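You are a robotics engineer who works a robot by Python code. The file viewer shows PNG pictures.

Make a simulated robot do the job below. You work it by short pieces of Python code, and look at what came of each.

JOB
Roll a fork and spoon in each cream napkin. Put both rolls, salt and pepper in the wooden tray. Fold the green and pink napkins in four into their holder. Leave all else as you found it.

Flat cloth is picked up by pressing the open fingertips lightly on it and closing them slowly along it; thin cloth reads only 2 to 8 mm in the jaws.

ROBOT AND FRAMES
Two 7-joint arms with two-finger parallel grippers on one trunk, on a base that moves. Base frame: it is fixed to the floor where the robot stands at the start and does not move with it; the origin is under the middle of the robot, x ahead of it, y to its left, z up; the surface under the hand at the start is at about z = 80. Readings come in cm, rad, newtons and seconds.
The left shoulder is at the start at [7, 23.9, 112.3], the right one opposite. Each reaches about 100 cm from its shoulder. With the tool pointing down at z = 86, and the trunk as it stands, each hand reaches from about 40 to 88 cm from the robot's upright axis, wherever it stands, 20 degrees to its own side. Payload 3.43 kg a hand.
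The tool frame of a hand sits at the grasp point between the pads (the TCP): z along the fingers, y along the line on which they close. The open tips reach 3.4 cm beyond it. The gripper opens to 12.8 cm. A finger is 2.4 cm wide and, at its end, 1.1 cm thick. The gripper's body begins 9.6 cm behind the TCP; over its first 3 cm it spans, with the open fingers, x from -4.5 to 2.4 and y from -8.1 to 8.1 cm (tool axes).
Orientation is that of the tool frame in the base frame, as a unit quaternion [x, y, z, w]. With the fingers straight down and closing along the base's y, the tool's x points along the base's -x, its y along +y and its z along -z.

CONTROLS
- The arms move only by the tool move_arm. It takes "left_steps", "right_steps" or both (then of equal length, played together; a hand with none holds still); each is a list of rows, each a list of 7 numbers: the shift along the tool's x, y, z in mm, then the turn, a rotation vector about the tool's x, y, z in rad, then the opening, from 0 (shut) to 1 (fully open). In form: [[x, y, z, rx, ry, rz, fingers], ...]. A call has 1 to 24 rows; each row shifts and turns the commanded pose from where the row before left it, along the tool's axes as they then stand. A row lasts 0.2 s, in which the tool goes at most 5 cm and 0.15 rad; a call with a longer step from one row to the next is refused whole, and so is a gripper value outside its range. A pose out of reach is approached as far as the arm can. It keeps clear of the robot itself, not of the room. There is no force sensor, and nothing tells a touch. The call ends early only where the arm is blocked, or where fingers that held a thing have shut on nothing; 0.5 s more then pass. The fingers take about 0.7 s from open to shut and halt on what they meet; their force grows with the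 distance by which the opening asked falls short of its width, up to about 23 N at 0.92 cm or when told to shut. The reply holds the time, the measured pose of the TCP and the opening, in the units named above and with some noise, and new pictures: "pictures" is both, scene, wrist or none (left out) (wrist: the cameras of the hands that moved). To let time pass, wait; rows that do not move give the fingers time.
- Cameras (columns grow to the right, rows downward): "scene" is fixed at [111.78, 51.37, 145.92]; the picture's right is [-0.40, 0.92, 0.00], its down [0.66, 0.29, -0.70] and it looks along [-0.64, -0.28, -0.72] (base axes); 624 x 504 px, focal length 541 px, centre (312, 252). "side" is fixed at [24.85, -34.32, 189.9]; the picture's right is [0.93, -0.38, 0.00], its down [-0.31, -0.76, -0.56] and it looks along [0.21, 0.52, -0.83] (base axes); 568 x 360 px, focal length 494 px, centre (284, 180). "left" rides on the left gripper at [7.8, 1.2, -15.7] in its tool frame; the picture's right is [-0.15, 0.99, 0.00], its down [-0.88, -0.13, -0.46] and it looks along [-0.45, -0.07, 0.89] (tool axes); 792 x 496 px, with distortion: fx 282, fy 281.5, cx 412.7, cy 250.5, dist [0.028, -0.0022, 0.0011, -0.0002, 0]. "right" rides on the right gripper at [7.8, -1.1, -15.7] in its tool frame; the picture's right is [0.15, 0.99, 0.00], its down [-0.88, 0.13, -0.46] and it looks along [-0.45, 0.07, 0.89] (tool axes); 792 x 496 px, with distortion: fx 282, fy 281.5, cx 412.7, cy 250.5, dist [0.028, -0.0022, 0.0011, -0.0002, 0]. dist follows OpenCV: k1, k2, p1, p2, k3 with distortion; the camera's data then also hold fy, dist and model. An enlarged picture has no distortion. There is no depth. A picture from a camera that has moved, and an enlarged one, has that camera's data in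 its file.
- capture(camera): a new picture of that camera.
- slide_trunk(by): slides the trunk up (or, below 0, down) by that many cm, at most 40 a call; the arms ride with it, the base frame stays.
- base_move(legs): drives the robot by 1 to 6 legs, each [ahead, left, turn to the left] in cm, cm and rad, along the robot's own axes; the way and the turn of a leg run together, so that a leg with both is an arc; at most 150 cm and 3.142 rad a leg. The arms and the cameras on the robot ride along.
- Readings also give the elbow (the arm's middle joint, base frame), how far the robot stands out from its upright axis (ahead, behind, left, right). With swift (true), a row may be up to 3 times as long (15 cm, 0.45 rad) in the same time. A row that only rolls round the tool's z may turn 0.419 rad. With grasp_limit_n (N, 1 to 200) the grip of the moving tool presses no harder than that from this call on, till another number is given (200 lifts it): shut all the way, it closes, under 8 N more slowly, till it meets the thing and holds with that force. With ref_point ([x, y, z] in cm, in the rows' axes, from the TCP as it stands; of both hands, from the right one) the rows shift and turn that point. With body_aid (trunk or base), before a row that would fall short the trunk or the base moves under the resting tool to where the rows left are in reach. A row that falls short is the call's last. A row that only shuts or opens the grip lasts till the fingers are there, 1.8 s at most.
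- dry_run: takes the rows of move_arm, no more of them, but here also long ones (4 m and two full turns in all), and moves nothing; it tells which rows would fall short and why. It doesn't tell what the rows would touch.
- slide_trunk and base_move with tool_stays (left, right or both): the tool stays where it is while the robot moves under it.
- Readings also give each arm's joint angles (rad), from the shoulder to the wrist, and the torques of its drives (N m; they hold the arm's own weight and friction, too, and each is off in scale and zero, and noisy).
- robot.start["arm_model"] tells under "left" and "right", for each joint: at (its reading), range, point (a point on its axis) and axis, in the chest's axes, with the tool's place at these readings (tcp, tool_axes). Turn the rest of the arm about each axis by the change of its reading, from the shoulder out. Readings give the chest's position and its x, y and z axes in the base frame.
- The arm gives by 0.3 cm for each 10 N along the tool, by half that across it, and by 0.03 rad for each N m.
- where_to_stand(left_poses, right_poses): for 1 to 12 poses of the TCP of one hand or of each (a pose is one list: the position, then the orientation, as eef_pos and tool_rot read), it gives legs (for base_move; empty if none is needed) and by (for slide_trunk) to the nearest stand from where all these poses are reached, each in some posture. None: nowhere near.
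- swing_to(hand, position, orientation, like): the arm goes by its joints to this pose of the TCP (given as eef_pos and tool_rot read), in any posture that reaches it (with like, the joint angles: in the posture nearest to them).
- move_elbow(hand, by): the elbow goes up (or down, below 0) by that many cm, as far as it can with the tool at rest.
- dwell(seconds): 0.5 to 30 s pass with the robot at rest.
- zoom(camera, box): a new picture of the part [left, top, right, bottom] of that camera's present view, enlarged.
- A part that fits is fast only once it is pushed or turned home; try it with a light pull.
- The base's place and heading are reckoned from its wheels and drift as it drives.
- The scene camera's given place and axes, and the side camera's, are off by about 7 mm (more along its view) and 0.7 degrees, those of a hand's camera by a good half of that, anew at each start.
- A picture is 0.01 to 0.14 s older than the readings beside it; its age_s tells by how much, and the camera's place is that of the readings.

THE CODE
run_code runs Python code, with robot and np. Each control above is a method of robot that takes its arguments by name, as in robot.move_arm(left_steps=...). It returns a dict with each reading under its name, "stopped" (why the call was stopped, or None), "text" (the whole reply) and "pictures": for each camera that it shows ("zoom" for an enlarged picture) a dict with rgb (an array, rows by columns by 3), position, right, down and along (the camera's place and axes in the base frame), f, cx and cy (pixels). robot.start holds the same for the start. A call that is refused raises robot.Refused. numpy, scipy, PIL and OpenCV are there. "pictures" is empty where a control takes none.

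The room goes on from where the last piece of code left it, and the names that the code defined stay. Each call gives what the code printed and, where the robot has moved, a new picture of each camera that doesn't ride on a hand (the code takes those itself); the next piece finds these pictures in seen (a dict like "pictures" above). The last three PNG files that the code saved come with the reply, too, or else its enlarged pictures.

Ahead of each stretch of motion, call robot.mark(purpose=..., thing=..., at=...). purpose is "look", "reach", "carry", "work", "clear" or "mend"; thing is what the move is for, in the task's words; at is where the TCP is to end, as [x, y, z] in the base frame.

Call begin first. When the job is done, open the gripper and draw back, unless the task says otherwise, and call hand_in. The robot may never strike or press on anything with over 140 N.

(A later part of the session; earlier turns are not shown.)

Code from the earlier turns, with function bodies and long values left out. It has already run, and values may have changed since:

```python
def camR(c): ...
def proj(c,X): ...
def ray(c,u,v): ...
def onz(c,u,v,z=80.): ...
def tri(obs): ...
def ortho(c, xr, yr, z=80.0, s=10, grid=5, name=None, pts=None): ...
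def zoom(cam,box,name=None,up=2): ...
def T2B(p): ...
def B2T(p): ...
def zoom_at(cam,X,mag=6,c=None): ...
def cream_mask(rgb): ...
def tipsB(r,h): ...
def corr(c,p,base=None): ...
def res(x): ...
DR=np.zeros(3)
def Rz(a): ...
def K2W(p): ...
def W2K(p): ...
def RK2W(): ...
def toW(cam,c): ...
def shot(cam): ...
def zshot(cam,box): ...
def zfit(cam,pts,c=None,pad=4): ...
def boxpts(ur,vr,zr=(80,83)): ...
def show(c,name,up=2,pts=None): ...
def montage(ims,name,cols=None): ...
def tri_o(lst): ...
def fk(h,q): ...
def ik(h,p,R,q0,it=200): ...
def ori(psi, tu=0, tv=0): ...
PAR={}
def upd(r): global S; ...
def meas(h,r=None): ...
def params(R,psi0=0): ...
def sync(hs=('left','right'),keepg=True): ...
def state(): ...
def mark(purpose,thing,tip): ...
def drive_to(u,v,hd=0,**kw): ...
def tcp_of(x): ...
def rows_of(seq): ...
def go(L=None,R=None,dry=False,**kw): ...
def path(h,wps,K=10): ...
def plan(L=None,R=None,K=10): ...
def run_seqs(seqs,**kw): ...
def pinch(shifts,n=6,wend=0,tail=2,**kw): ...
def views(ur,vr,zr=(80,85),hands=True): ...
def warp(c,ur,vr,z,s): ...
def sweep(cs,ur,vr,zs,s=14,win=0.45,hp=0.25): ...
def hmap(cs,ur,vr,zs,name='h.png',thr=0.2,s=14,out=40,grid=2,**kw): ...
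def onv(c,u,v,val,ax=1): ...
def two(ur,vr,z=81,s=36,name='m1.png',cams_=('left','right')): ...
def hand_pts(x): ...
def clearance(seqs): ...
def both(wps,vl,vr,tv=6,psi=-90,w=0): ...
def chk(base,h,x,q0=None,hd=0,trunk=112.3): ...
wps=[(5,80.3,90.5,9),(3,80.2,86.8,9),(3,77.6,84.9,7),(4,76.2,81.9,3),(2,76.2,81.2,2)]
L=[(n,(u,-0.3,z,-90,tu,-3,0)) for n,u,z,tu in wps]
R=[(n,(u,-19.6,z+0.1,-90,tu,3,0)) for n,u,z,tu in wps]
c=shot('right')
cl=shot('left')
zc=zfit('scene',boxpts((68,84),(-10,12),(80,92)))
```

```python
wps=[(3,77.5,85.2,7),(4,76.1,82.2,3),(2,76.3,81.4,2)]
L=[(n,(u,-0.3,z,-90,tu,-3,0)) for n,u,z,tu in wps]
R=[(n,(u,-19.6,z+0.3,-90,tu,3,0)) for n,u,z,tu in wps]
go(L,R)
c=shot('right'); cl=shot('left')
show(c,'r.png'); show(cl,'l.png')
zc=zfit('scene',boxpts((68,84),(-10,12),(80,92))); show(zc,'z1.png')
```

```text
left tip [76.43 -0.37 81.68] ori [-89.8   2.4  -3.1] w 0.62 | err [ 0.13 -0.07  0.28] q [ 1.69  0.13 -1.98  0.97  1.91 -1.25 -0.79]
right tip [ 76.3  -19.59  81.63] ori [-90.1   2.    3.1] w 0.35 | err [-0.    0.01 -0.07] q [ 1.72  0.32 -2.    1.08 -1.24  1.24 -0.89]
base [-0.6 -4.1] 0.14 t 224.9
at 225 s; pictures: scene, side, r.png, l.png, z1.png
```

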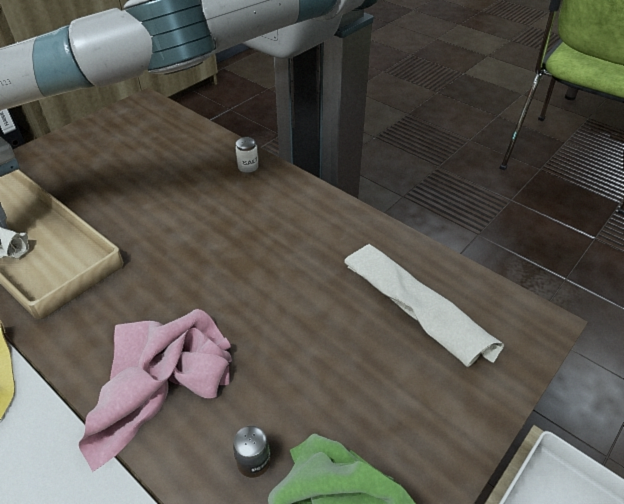

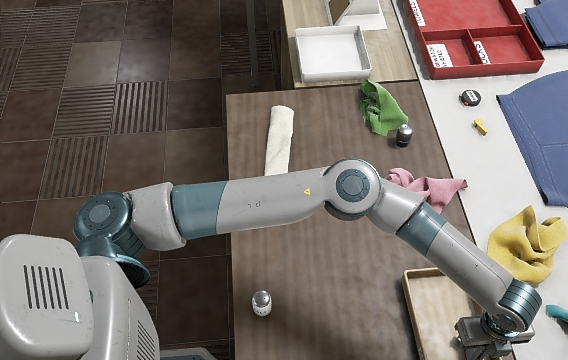

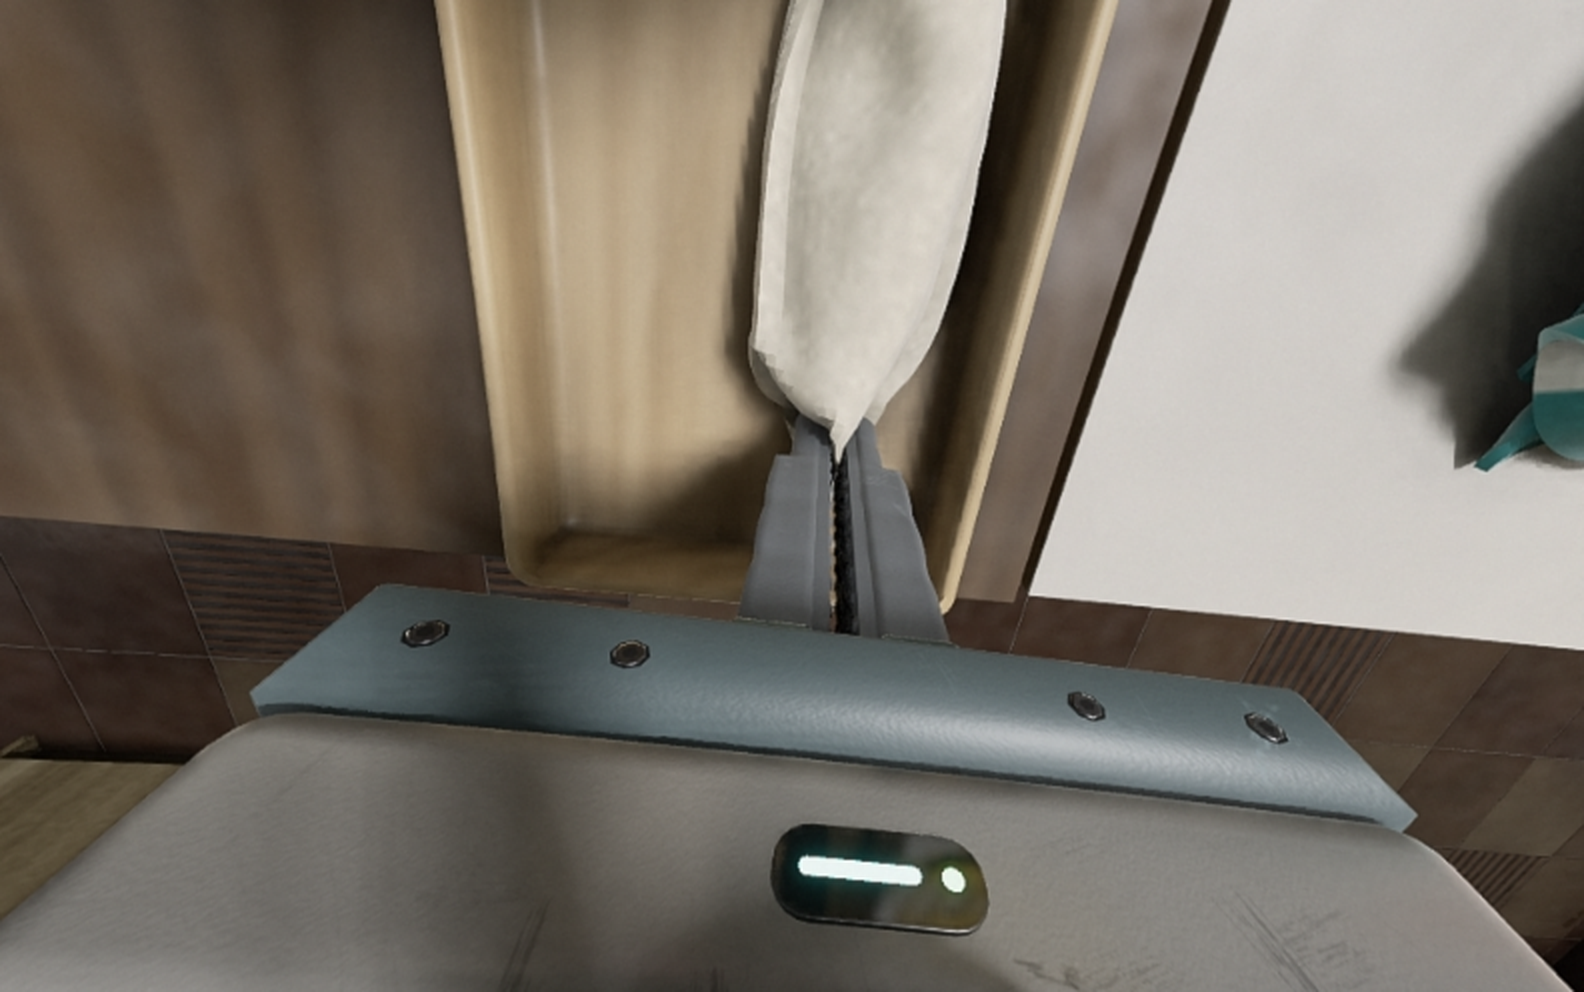

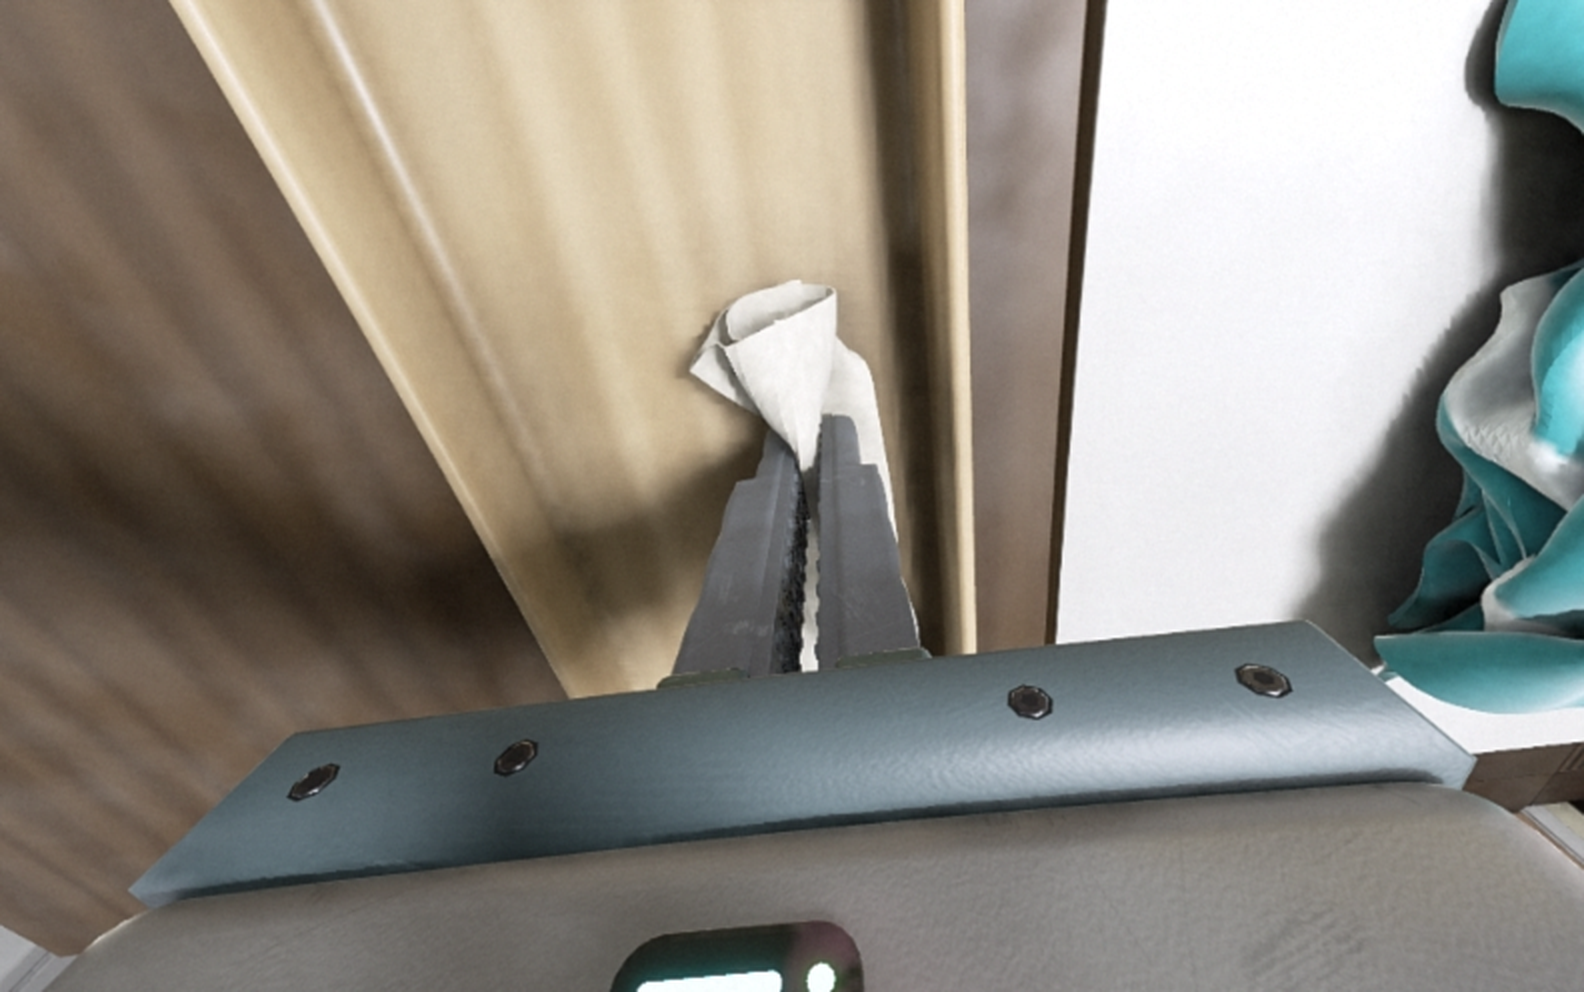

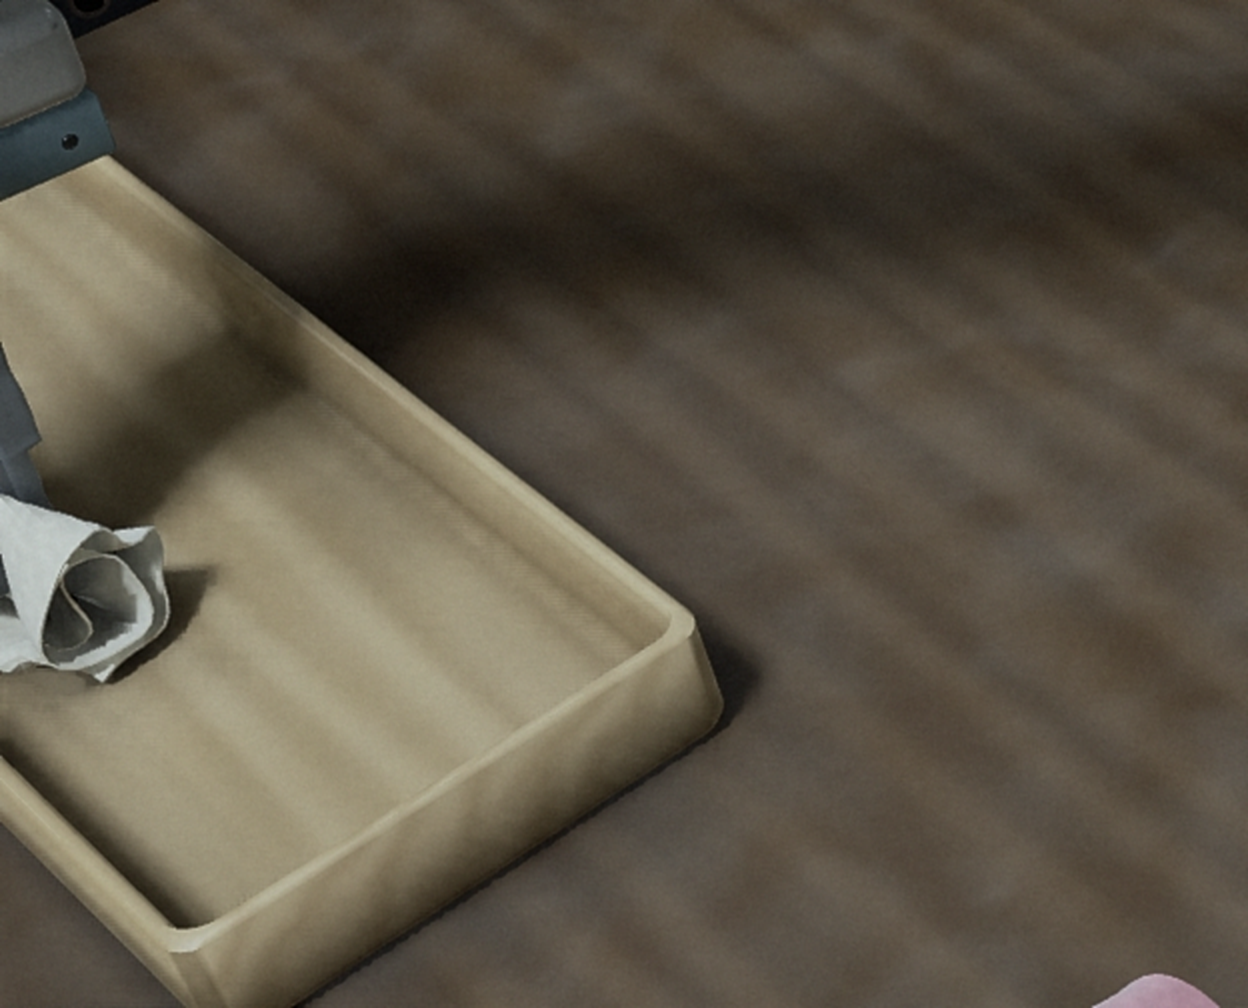

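```python
mark('clear','roll of fork and spoon',(52.7,23.2,93))
L=[(1,(76.3,-0.3,81.9,-90,2,-3,0.9)),(3,(76.3,-0.3,82.2,-90,2,-3,4.8)),(4,(75.8,0.2,90,-90,2,-3,5.0))]
R=[(1,(76.3,-19.6,81.7,-90,2,3,0.9)),(3,(76.3,-19.6,81.9,-90,2,3,4.8)),(4,(75.8,-19.8,90,-90,2,3,5.0))]
go(L,R)
c=shot('right'); cl=shot('left')
show(c,'r.png'); show(cl,'l.png')
```

```text
left tip [75.79  0.24 90.02] ori [-89.8   1.9  -2.8] w 5.11 | err [-0.01  0.04  0.02] q [ 1.81  0.15 -1.96  1.    1.97 -1.35 -0.79]
right tip [ 75.74 -19.73  90.  ] ori [-90.1   1.9   3.2] w 4.85 | err [-0.06  0.07 -0.  ] q [ 1.82  0.35 -1.96  1.11 -1.2   1.35 -0.88]
base [-0.6 -4.1] 0.14 t 227.8
at 228 s; pictures: scene, side, r.png, l.png
```

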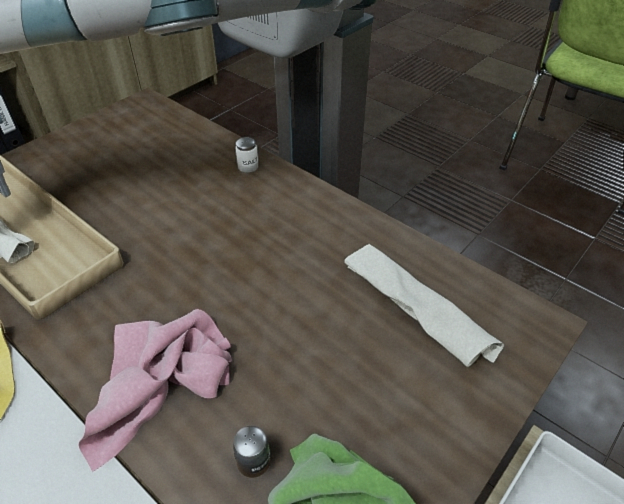

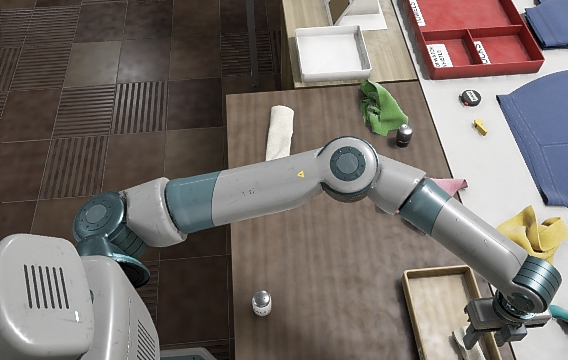

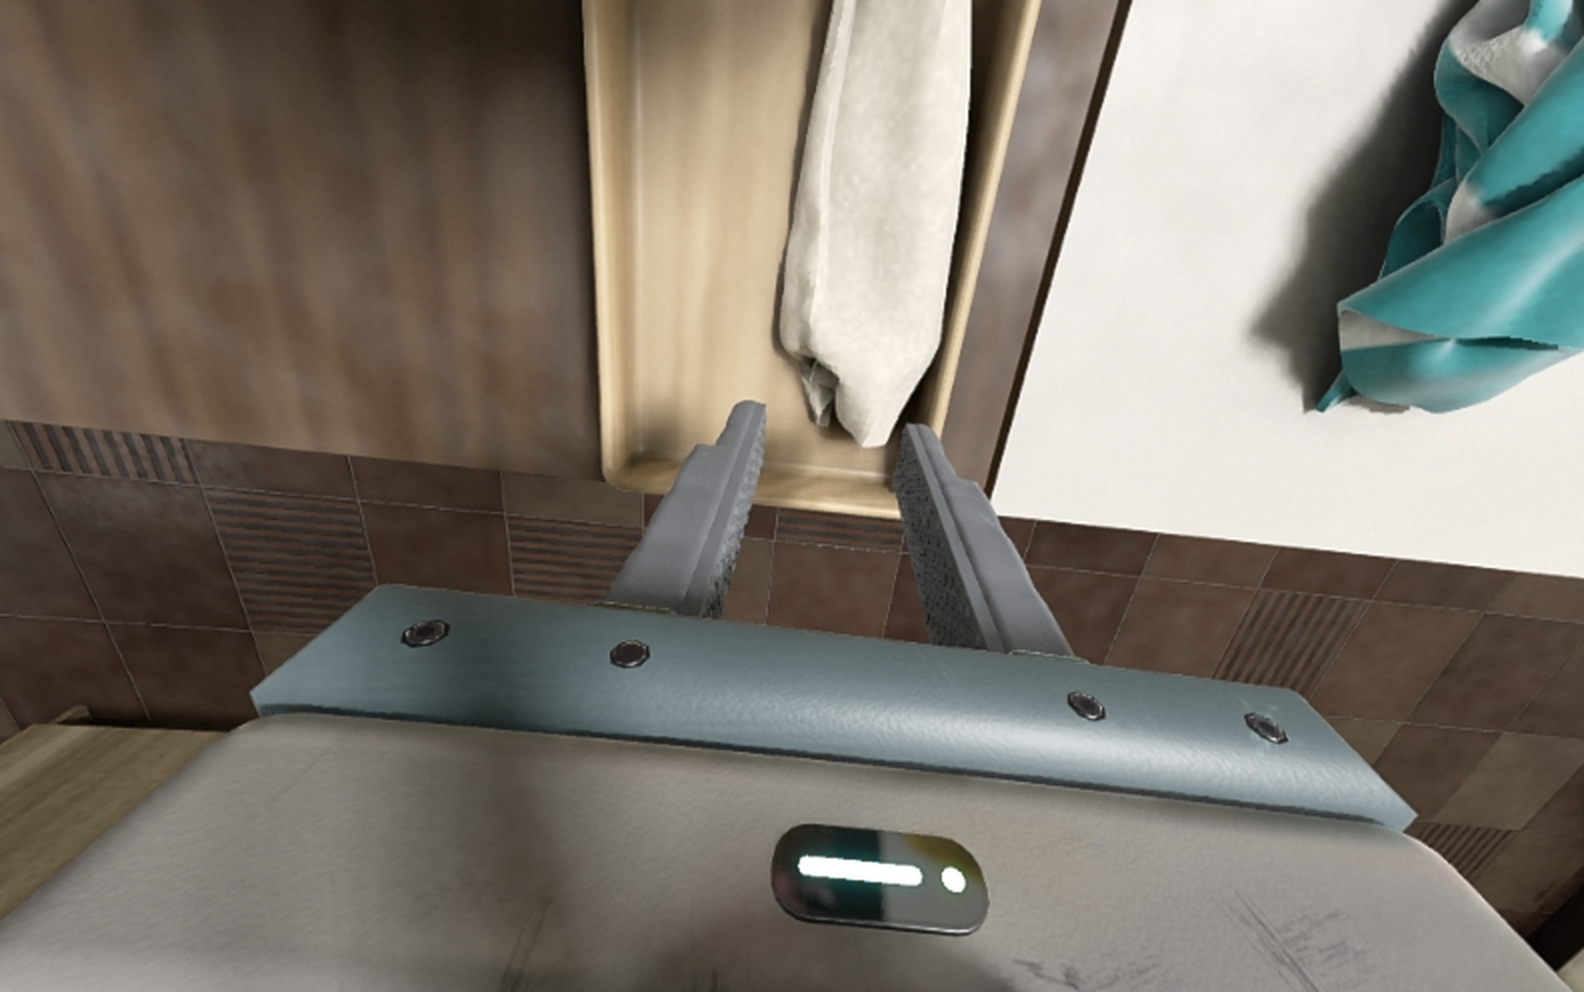

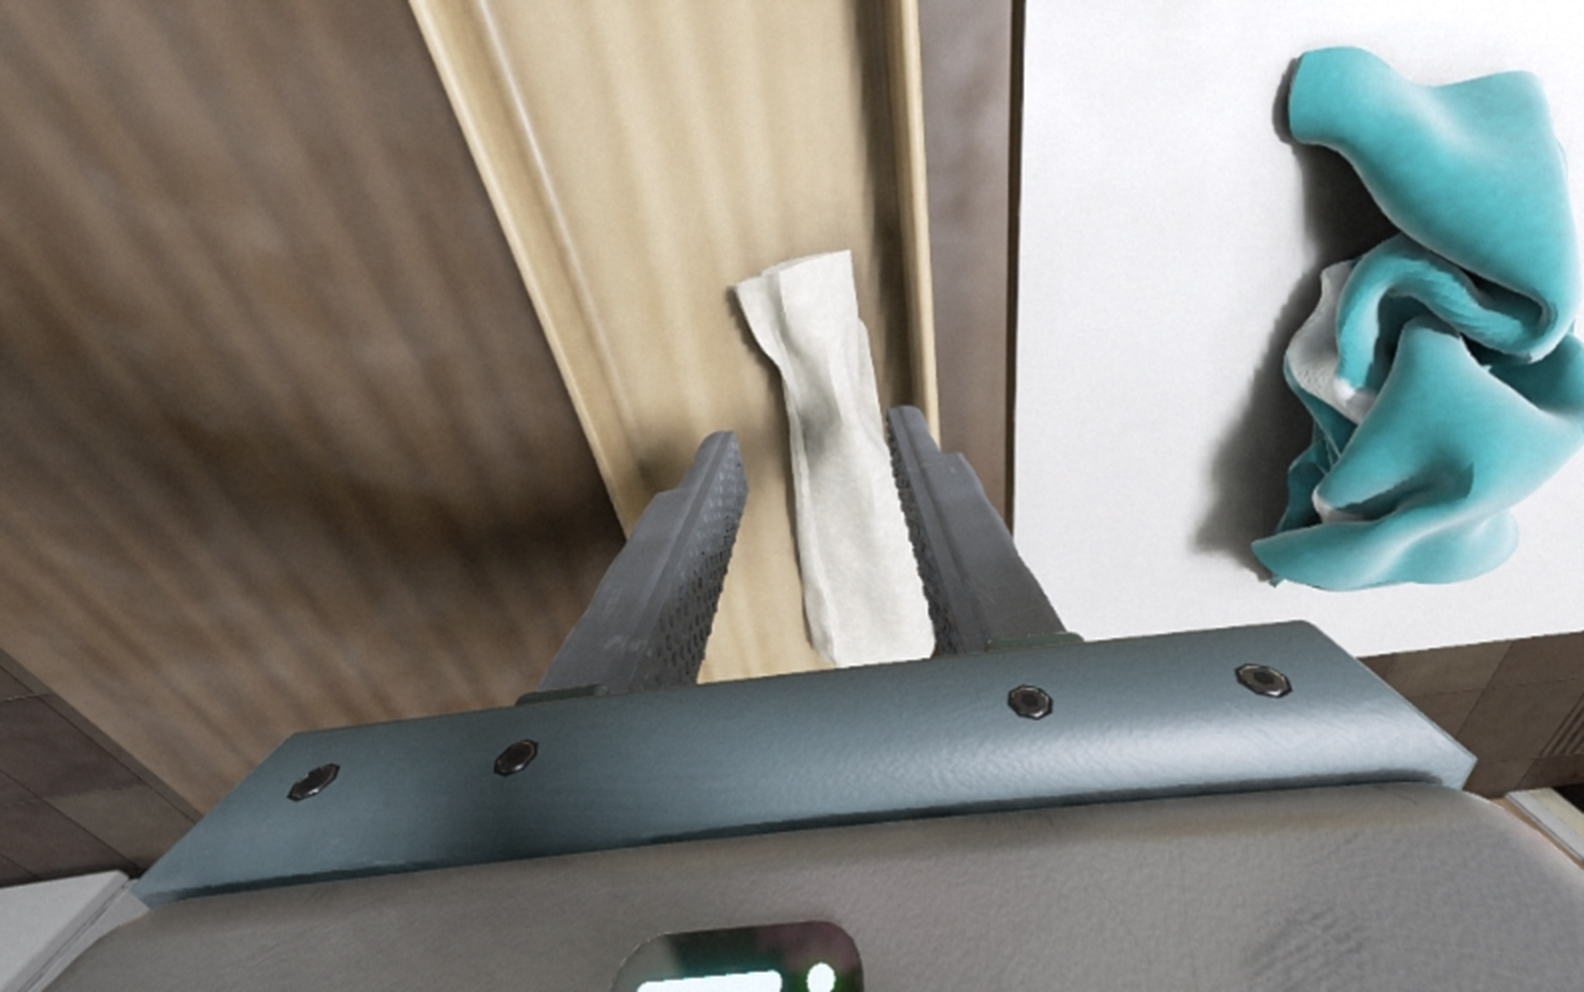

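```python
ortho(c,(62,84),(-26,0),z=82,s=30,grid=2,name='o1.png')
ortho(cl,(62,84),(-10,16),z=82,s=30,grid=2,name='o2.png')
mark('reach','second roll of fork and spoon',(41.3,72.3,92))
L=[(8,(54.7,20.2,92,-98,0,-3,9.0))]
R=[(8,(51.1,-3.4,92,-98,0,3,9.0))]
seqs=go(L,R,dry=True); print(clearance(seqs))
```

```text
left rows 8 max step 43.1 0.021
right rows 8 max step 44.0 0.021
every row is in reach
[ 6.2  6.6  7.   7.5  8.1  8.6  9.2  9.7 10. ]
at 228 s; pictures: scene, side, o1.png, o2.png
```

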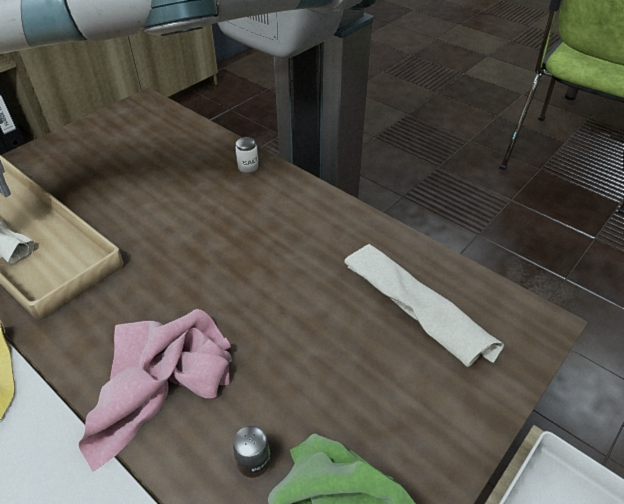

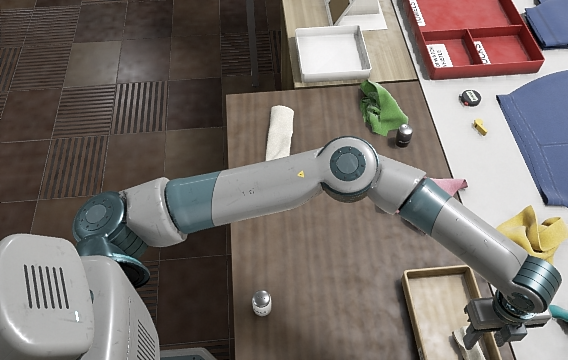

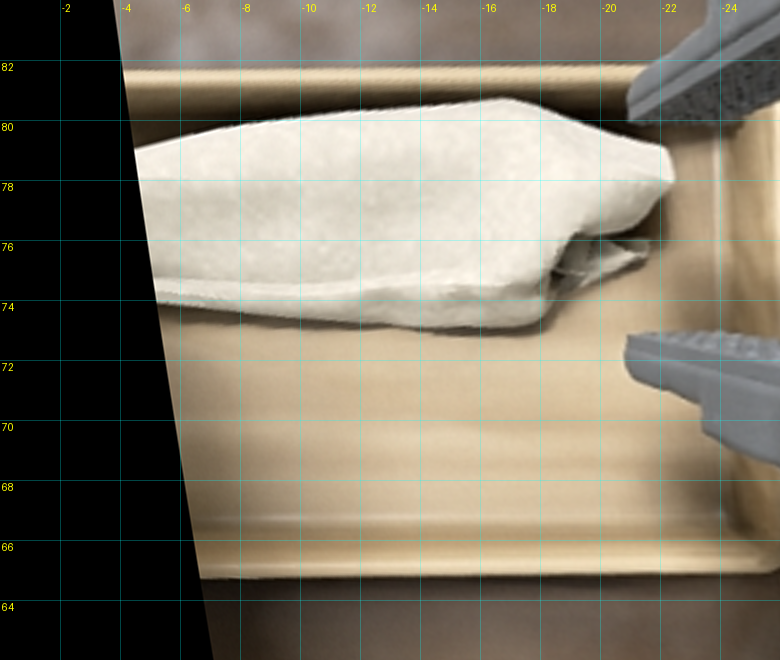

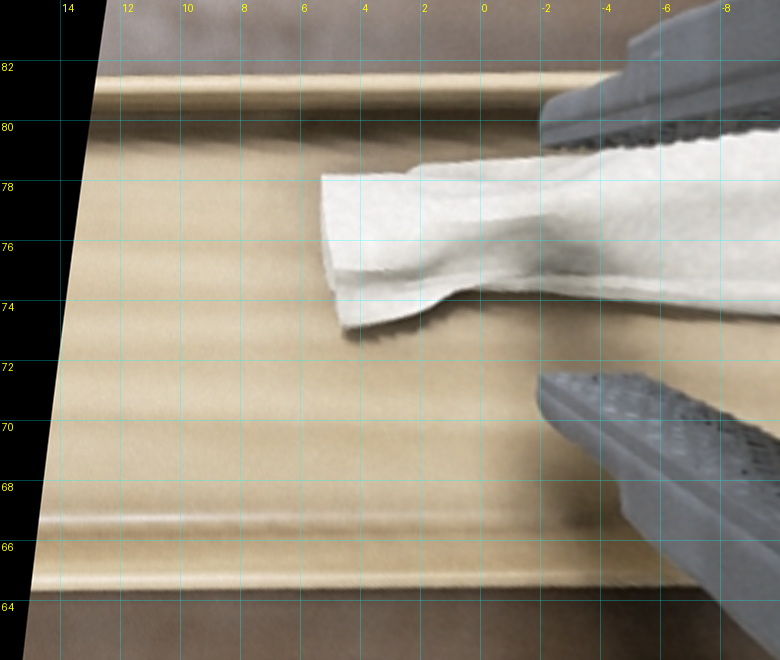

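```python
go(L,R)
drive_to(-14,48)
state()
c=shot('right'); cl=shot('left'); cs_=shot('scene')
a=ortho(c,(26,52),(40,66),z=80.8,s=26,grid=2,name='o1.png')
b=ortho(cl,(26,52),(62,88),z=80.8,s=26,grid=2,name='o2.png')
zc=zfit('scene',boxpts((32,48),(44,77),(80,83))); ortho(zc,(26,52),(42,86),z=80.8,s=26,grid=2,name='o3.png')
```

```text
left tip [54.69 20.25 92.03] ori [-98.1   0.   -3. ] w 9.0 | err [-0.01  0.05  0.03] q [ 2.06  0.81 -2.05  1.97  1.86 -1.3  -0.67]
right tip [51.06 -3.25 91.98] ori [-97.9   0.1   2.9] w 9.02 | err [-0.04  0.15 -0.02] q [ 2.04  0.25 -1.96  1.89 -1.2   1.15  0.04]
base [-0.6 -4.1] 0.14 t 230.7
leg [-1.3353e+01  5.2091e+01 -2.0000e-03]
left tip [41.06 73.69 92.  ] ori [-98.1  -0.1  -3.1] w 9.0 | err [0. 0. 0.] q [ 2.06  0.81 -2.05  1.97  1.86 -1.3  -0.67]
right tip [37.4  50.12 91.98] ori [-97.9   0.1   2.9] w 9.02 | err [0. 0. 0.] q [ 2.04  0.25 -1.96  1.89 -1.2   1.15  0.04]
base [-14.6  49.1] -0.32 t 234.2
at 234 s; pictures: scene, side, o1.png, o2.png, o3.png
```

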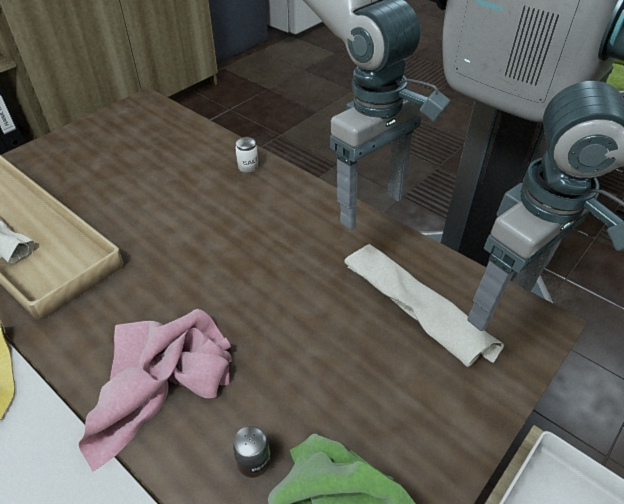

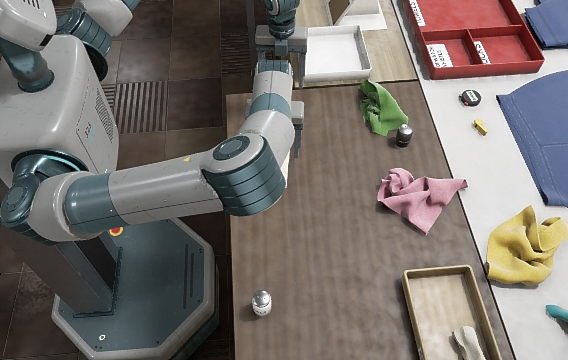

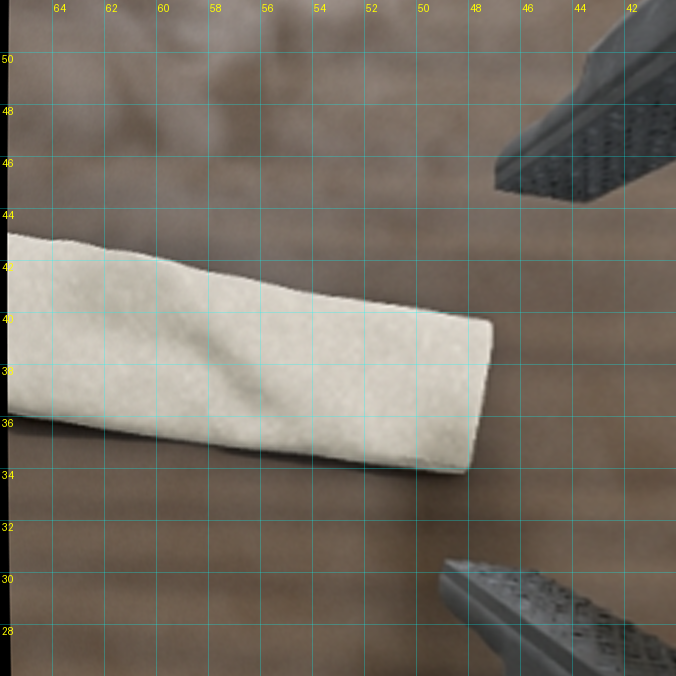

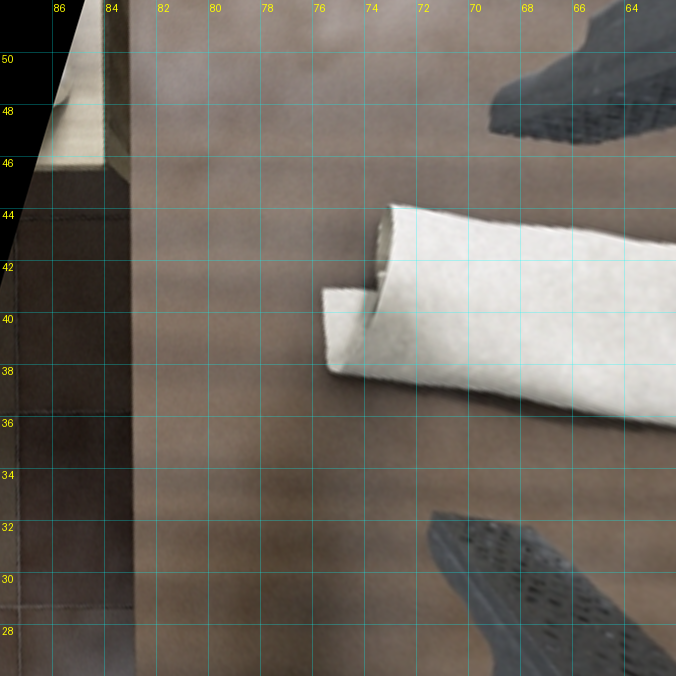

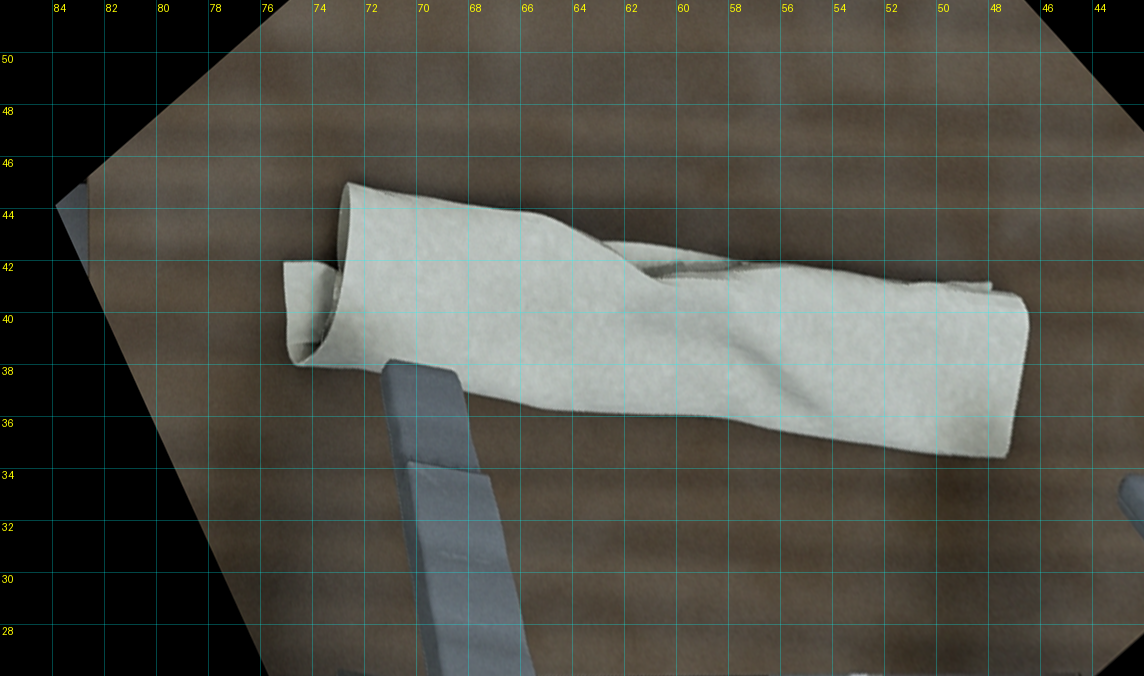

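```python
DR[0]+=0.85; DR[1]-=0.5; sync()
PAR['left'][6]=9.0; PAR['right'][6]=9.0
mark('reach','second roll of fork and spoon',(41.2,71.7,80.25))
L=[(4,(41.2,71.8,84,-98.5,0,-3,9.0)),(3,(41.2,71.7,80.25,-98.5,0,-3,8.6))]
R=[(4,(37.9,48.6,84,-98.5,0,3,9.0)),(3,(37.9,48.6,80.25,-98.5,0,3,8.6))]
go(L,R)
c=shot('right'); cl=shot('left')
show(c,'r.png'); show(cl,'l.png')
zc=zfit('scene',boxpts((32,48),(44,77),(80,86))); show(zc,'z1.png')
```

```text
left tip [41.16 71.66 80.29] ori [-98.6   0.1  -2.7] w 8.7 | err [-0.04 -0.04  0.04] q [ 1.87  0.77 -2.13  2.    1.65 -1.13 -0.56]
right tip [37.93 48.58 80.25] ori [-98.3   0.2   3.2] w 8.64 | err [ 0.03 -0.02 -0.  ] q [ 1.88  0.22 -2.1   1.93 -1.42  0.99  0.15]
base [-13.8  48.6] -0.32 t 236.2
at 236 s; pictures: scene, side, r.png, l.png, z1.png
```

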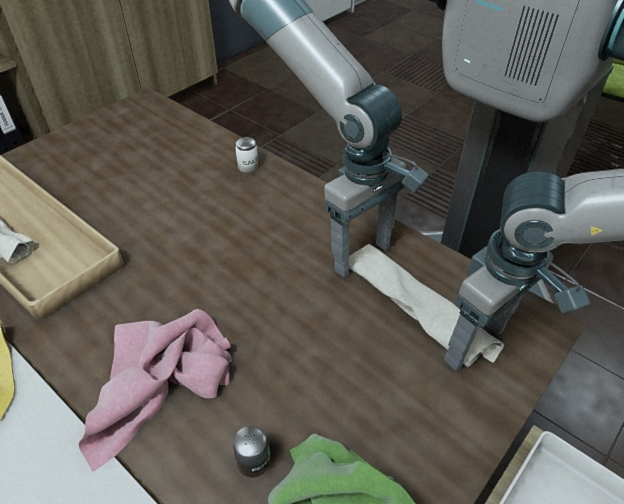

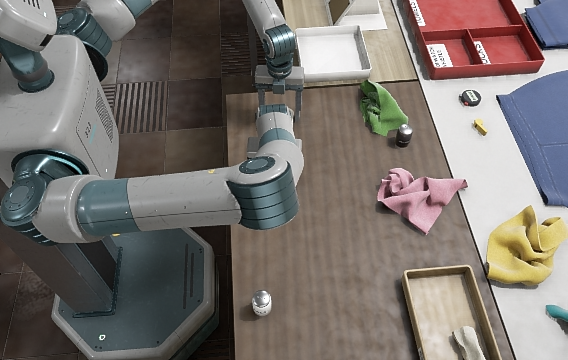

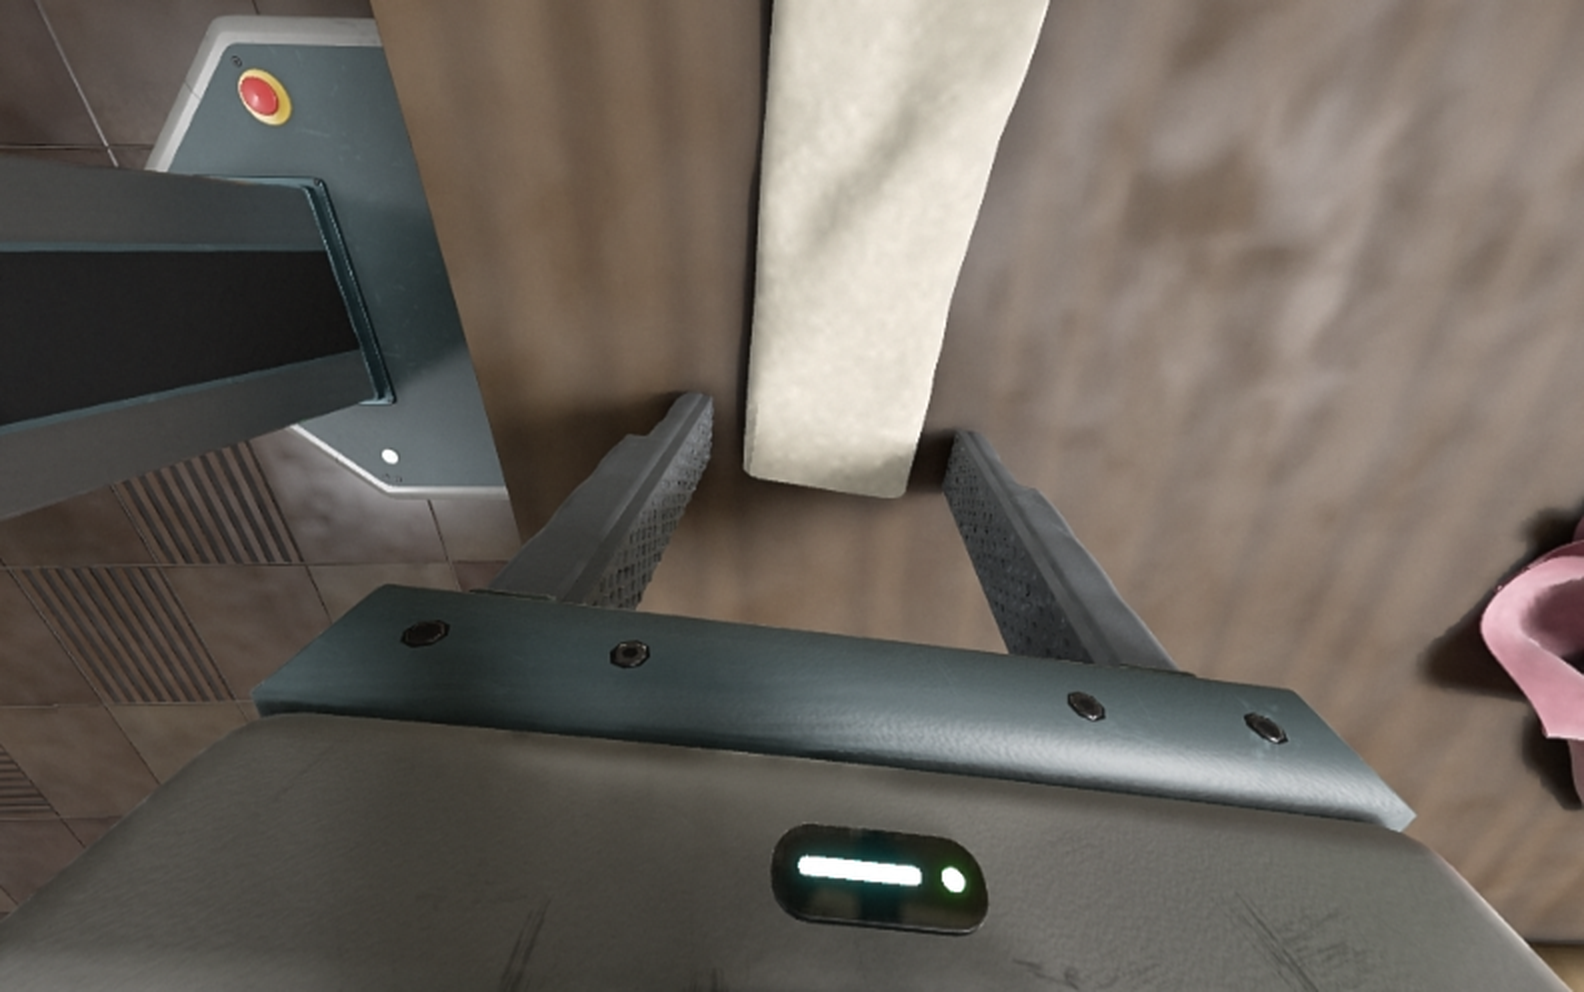

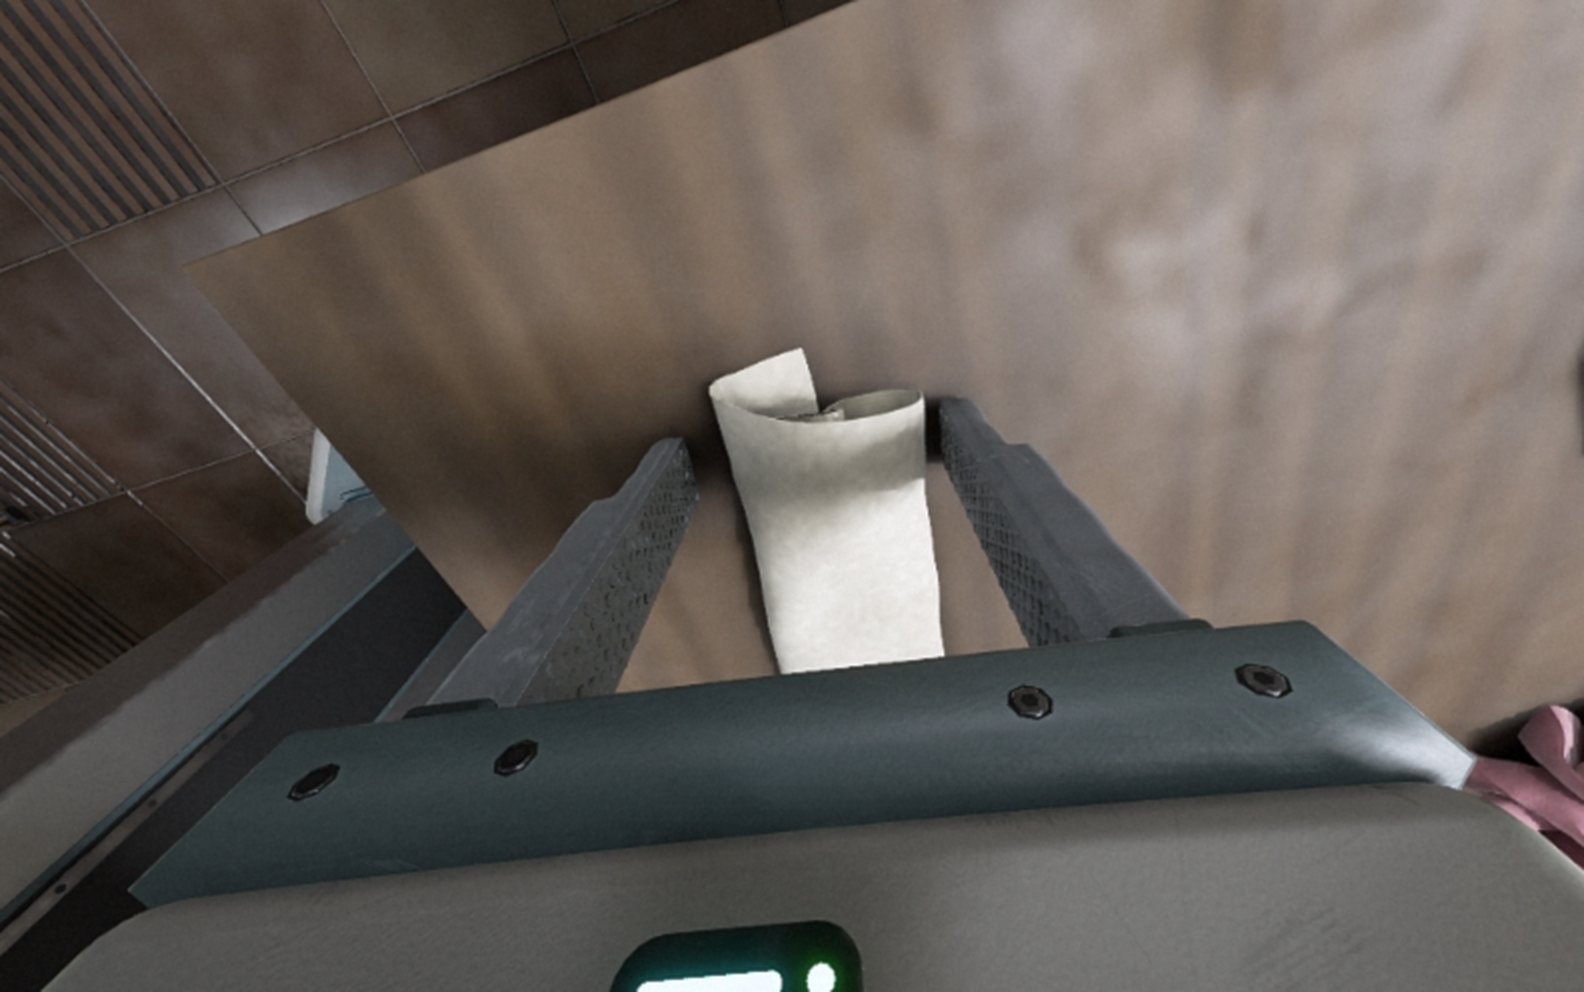

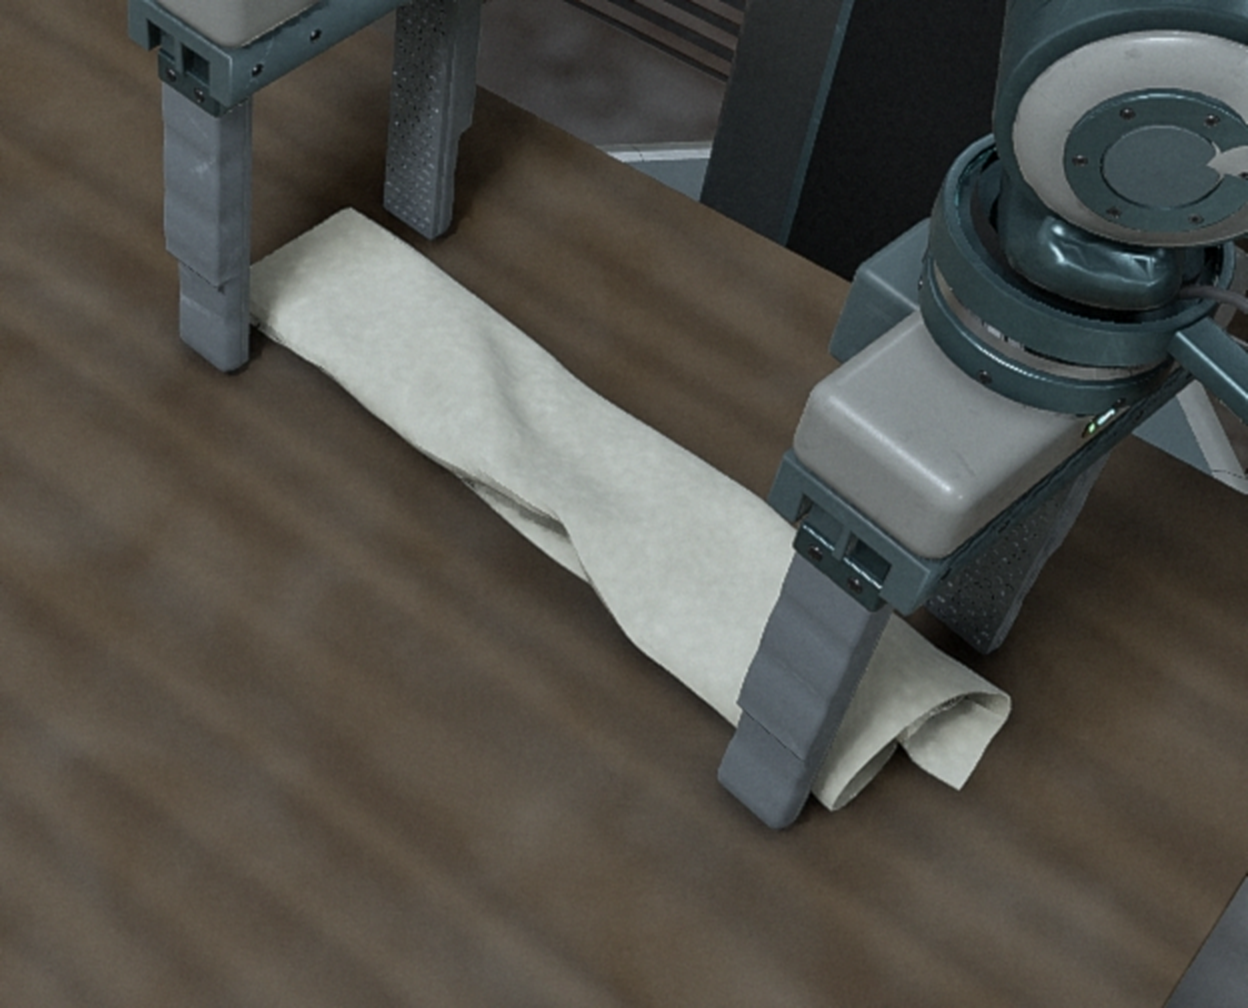

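```python
go([(1,(None,None,None,None,None,None,0))],[(1,(None,None,None,None,None,None,0))],grasp_limit_n=15)
c=shot('right'); cl=shot('left')
show(c,'r.png'); show(cl,'l.png')
zc=zfit('scene',boxpts((32,48),(44,77),(80,86))); show(zc,'z1.png')
```

```text
left tip [41.2  71.68 80.3 ] ori [-98.7   0.1  -2.8] w 0.41 | err [-0.   -0.02  0.05] q [ 1.87  0.77 -2.12  2.    1.65 -1.13 -0.56]
right tip [37.93 48.53 80.28] ori [-98.3   0.2   3. ] w 0.46 | err [ 0.03 -0.07  0.03] q [ 1.88  0.23 -2.1   1.93 -1.42  1.    0.15]
base [-13.8  48.6] -0.32 t 240.2
at 240 s; pictures: scene, side, r.png, l.png, z1.png
```

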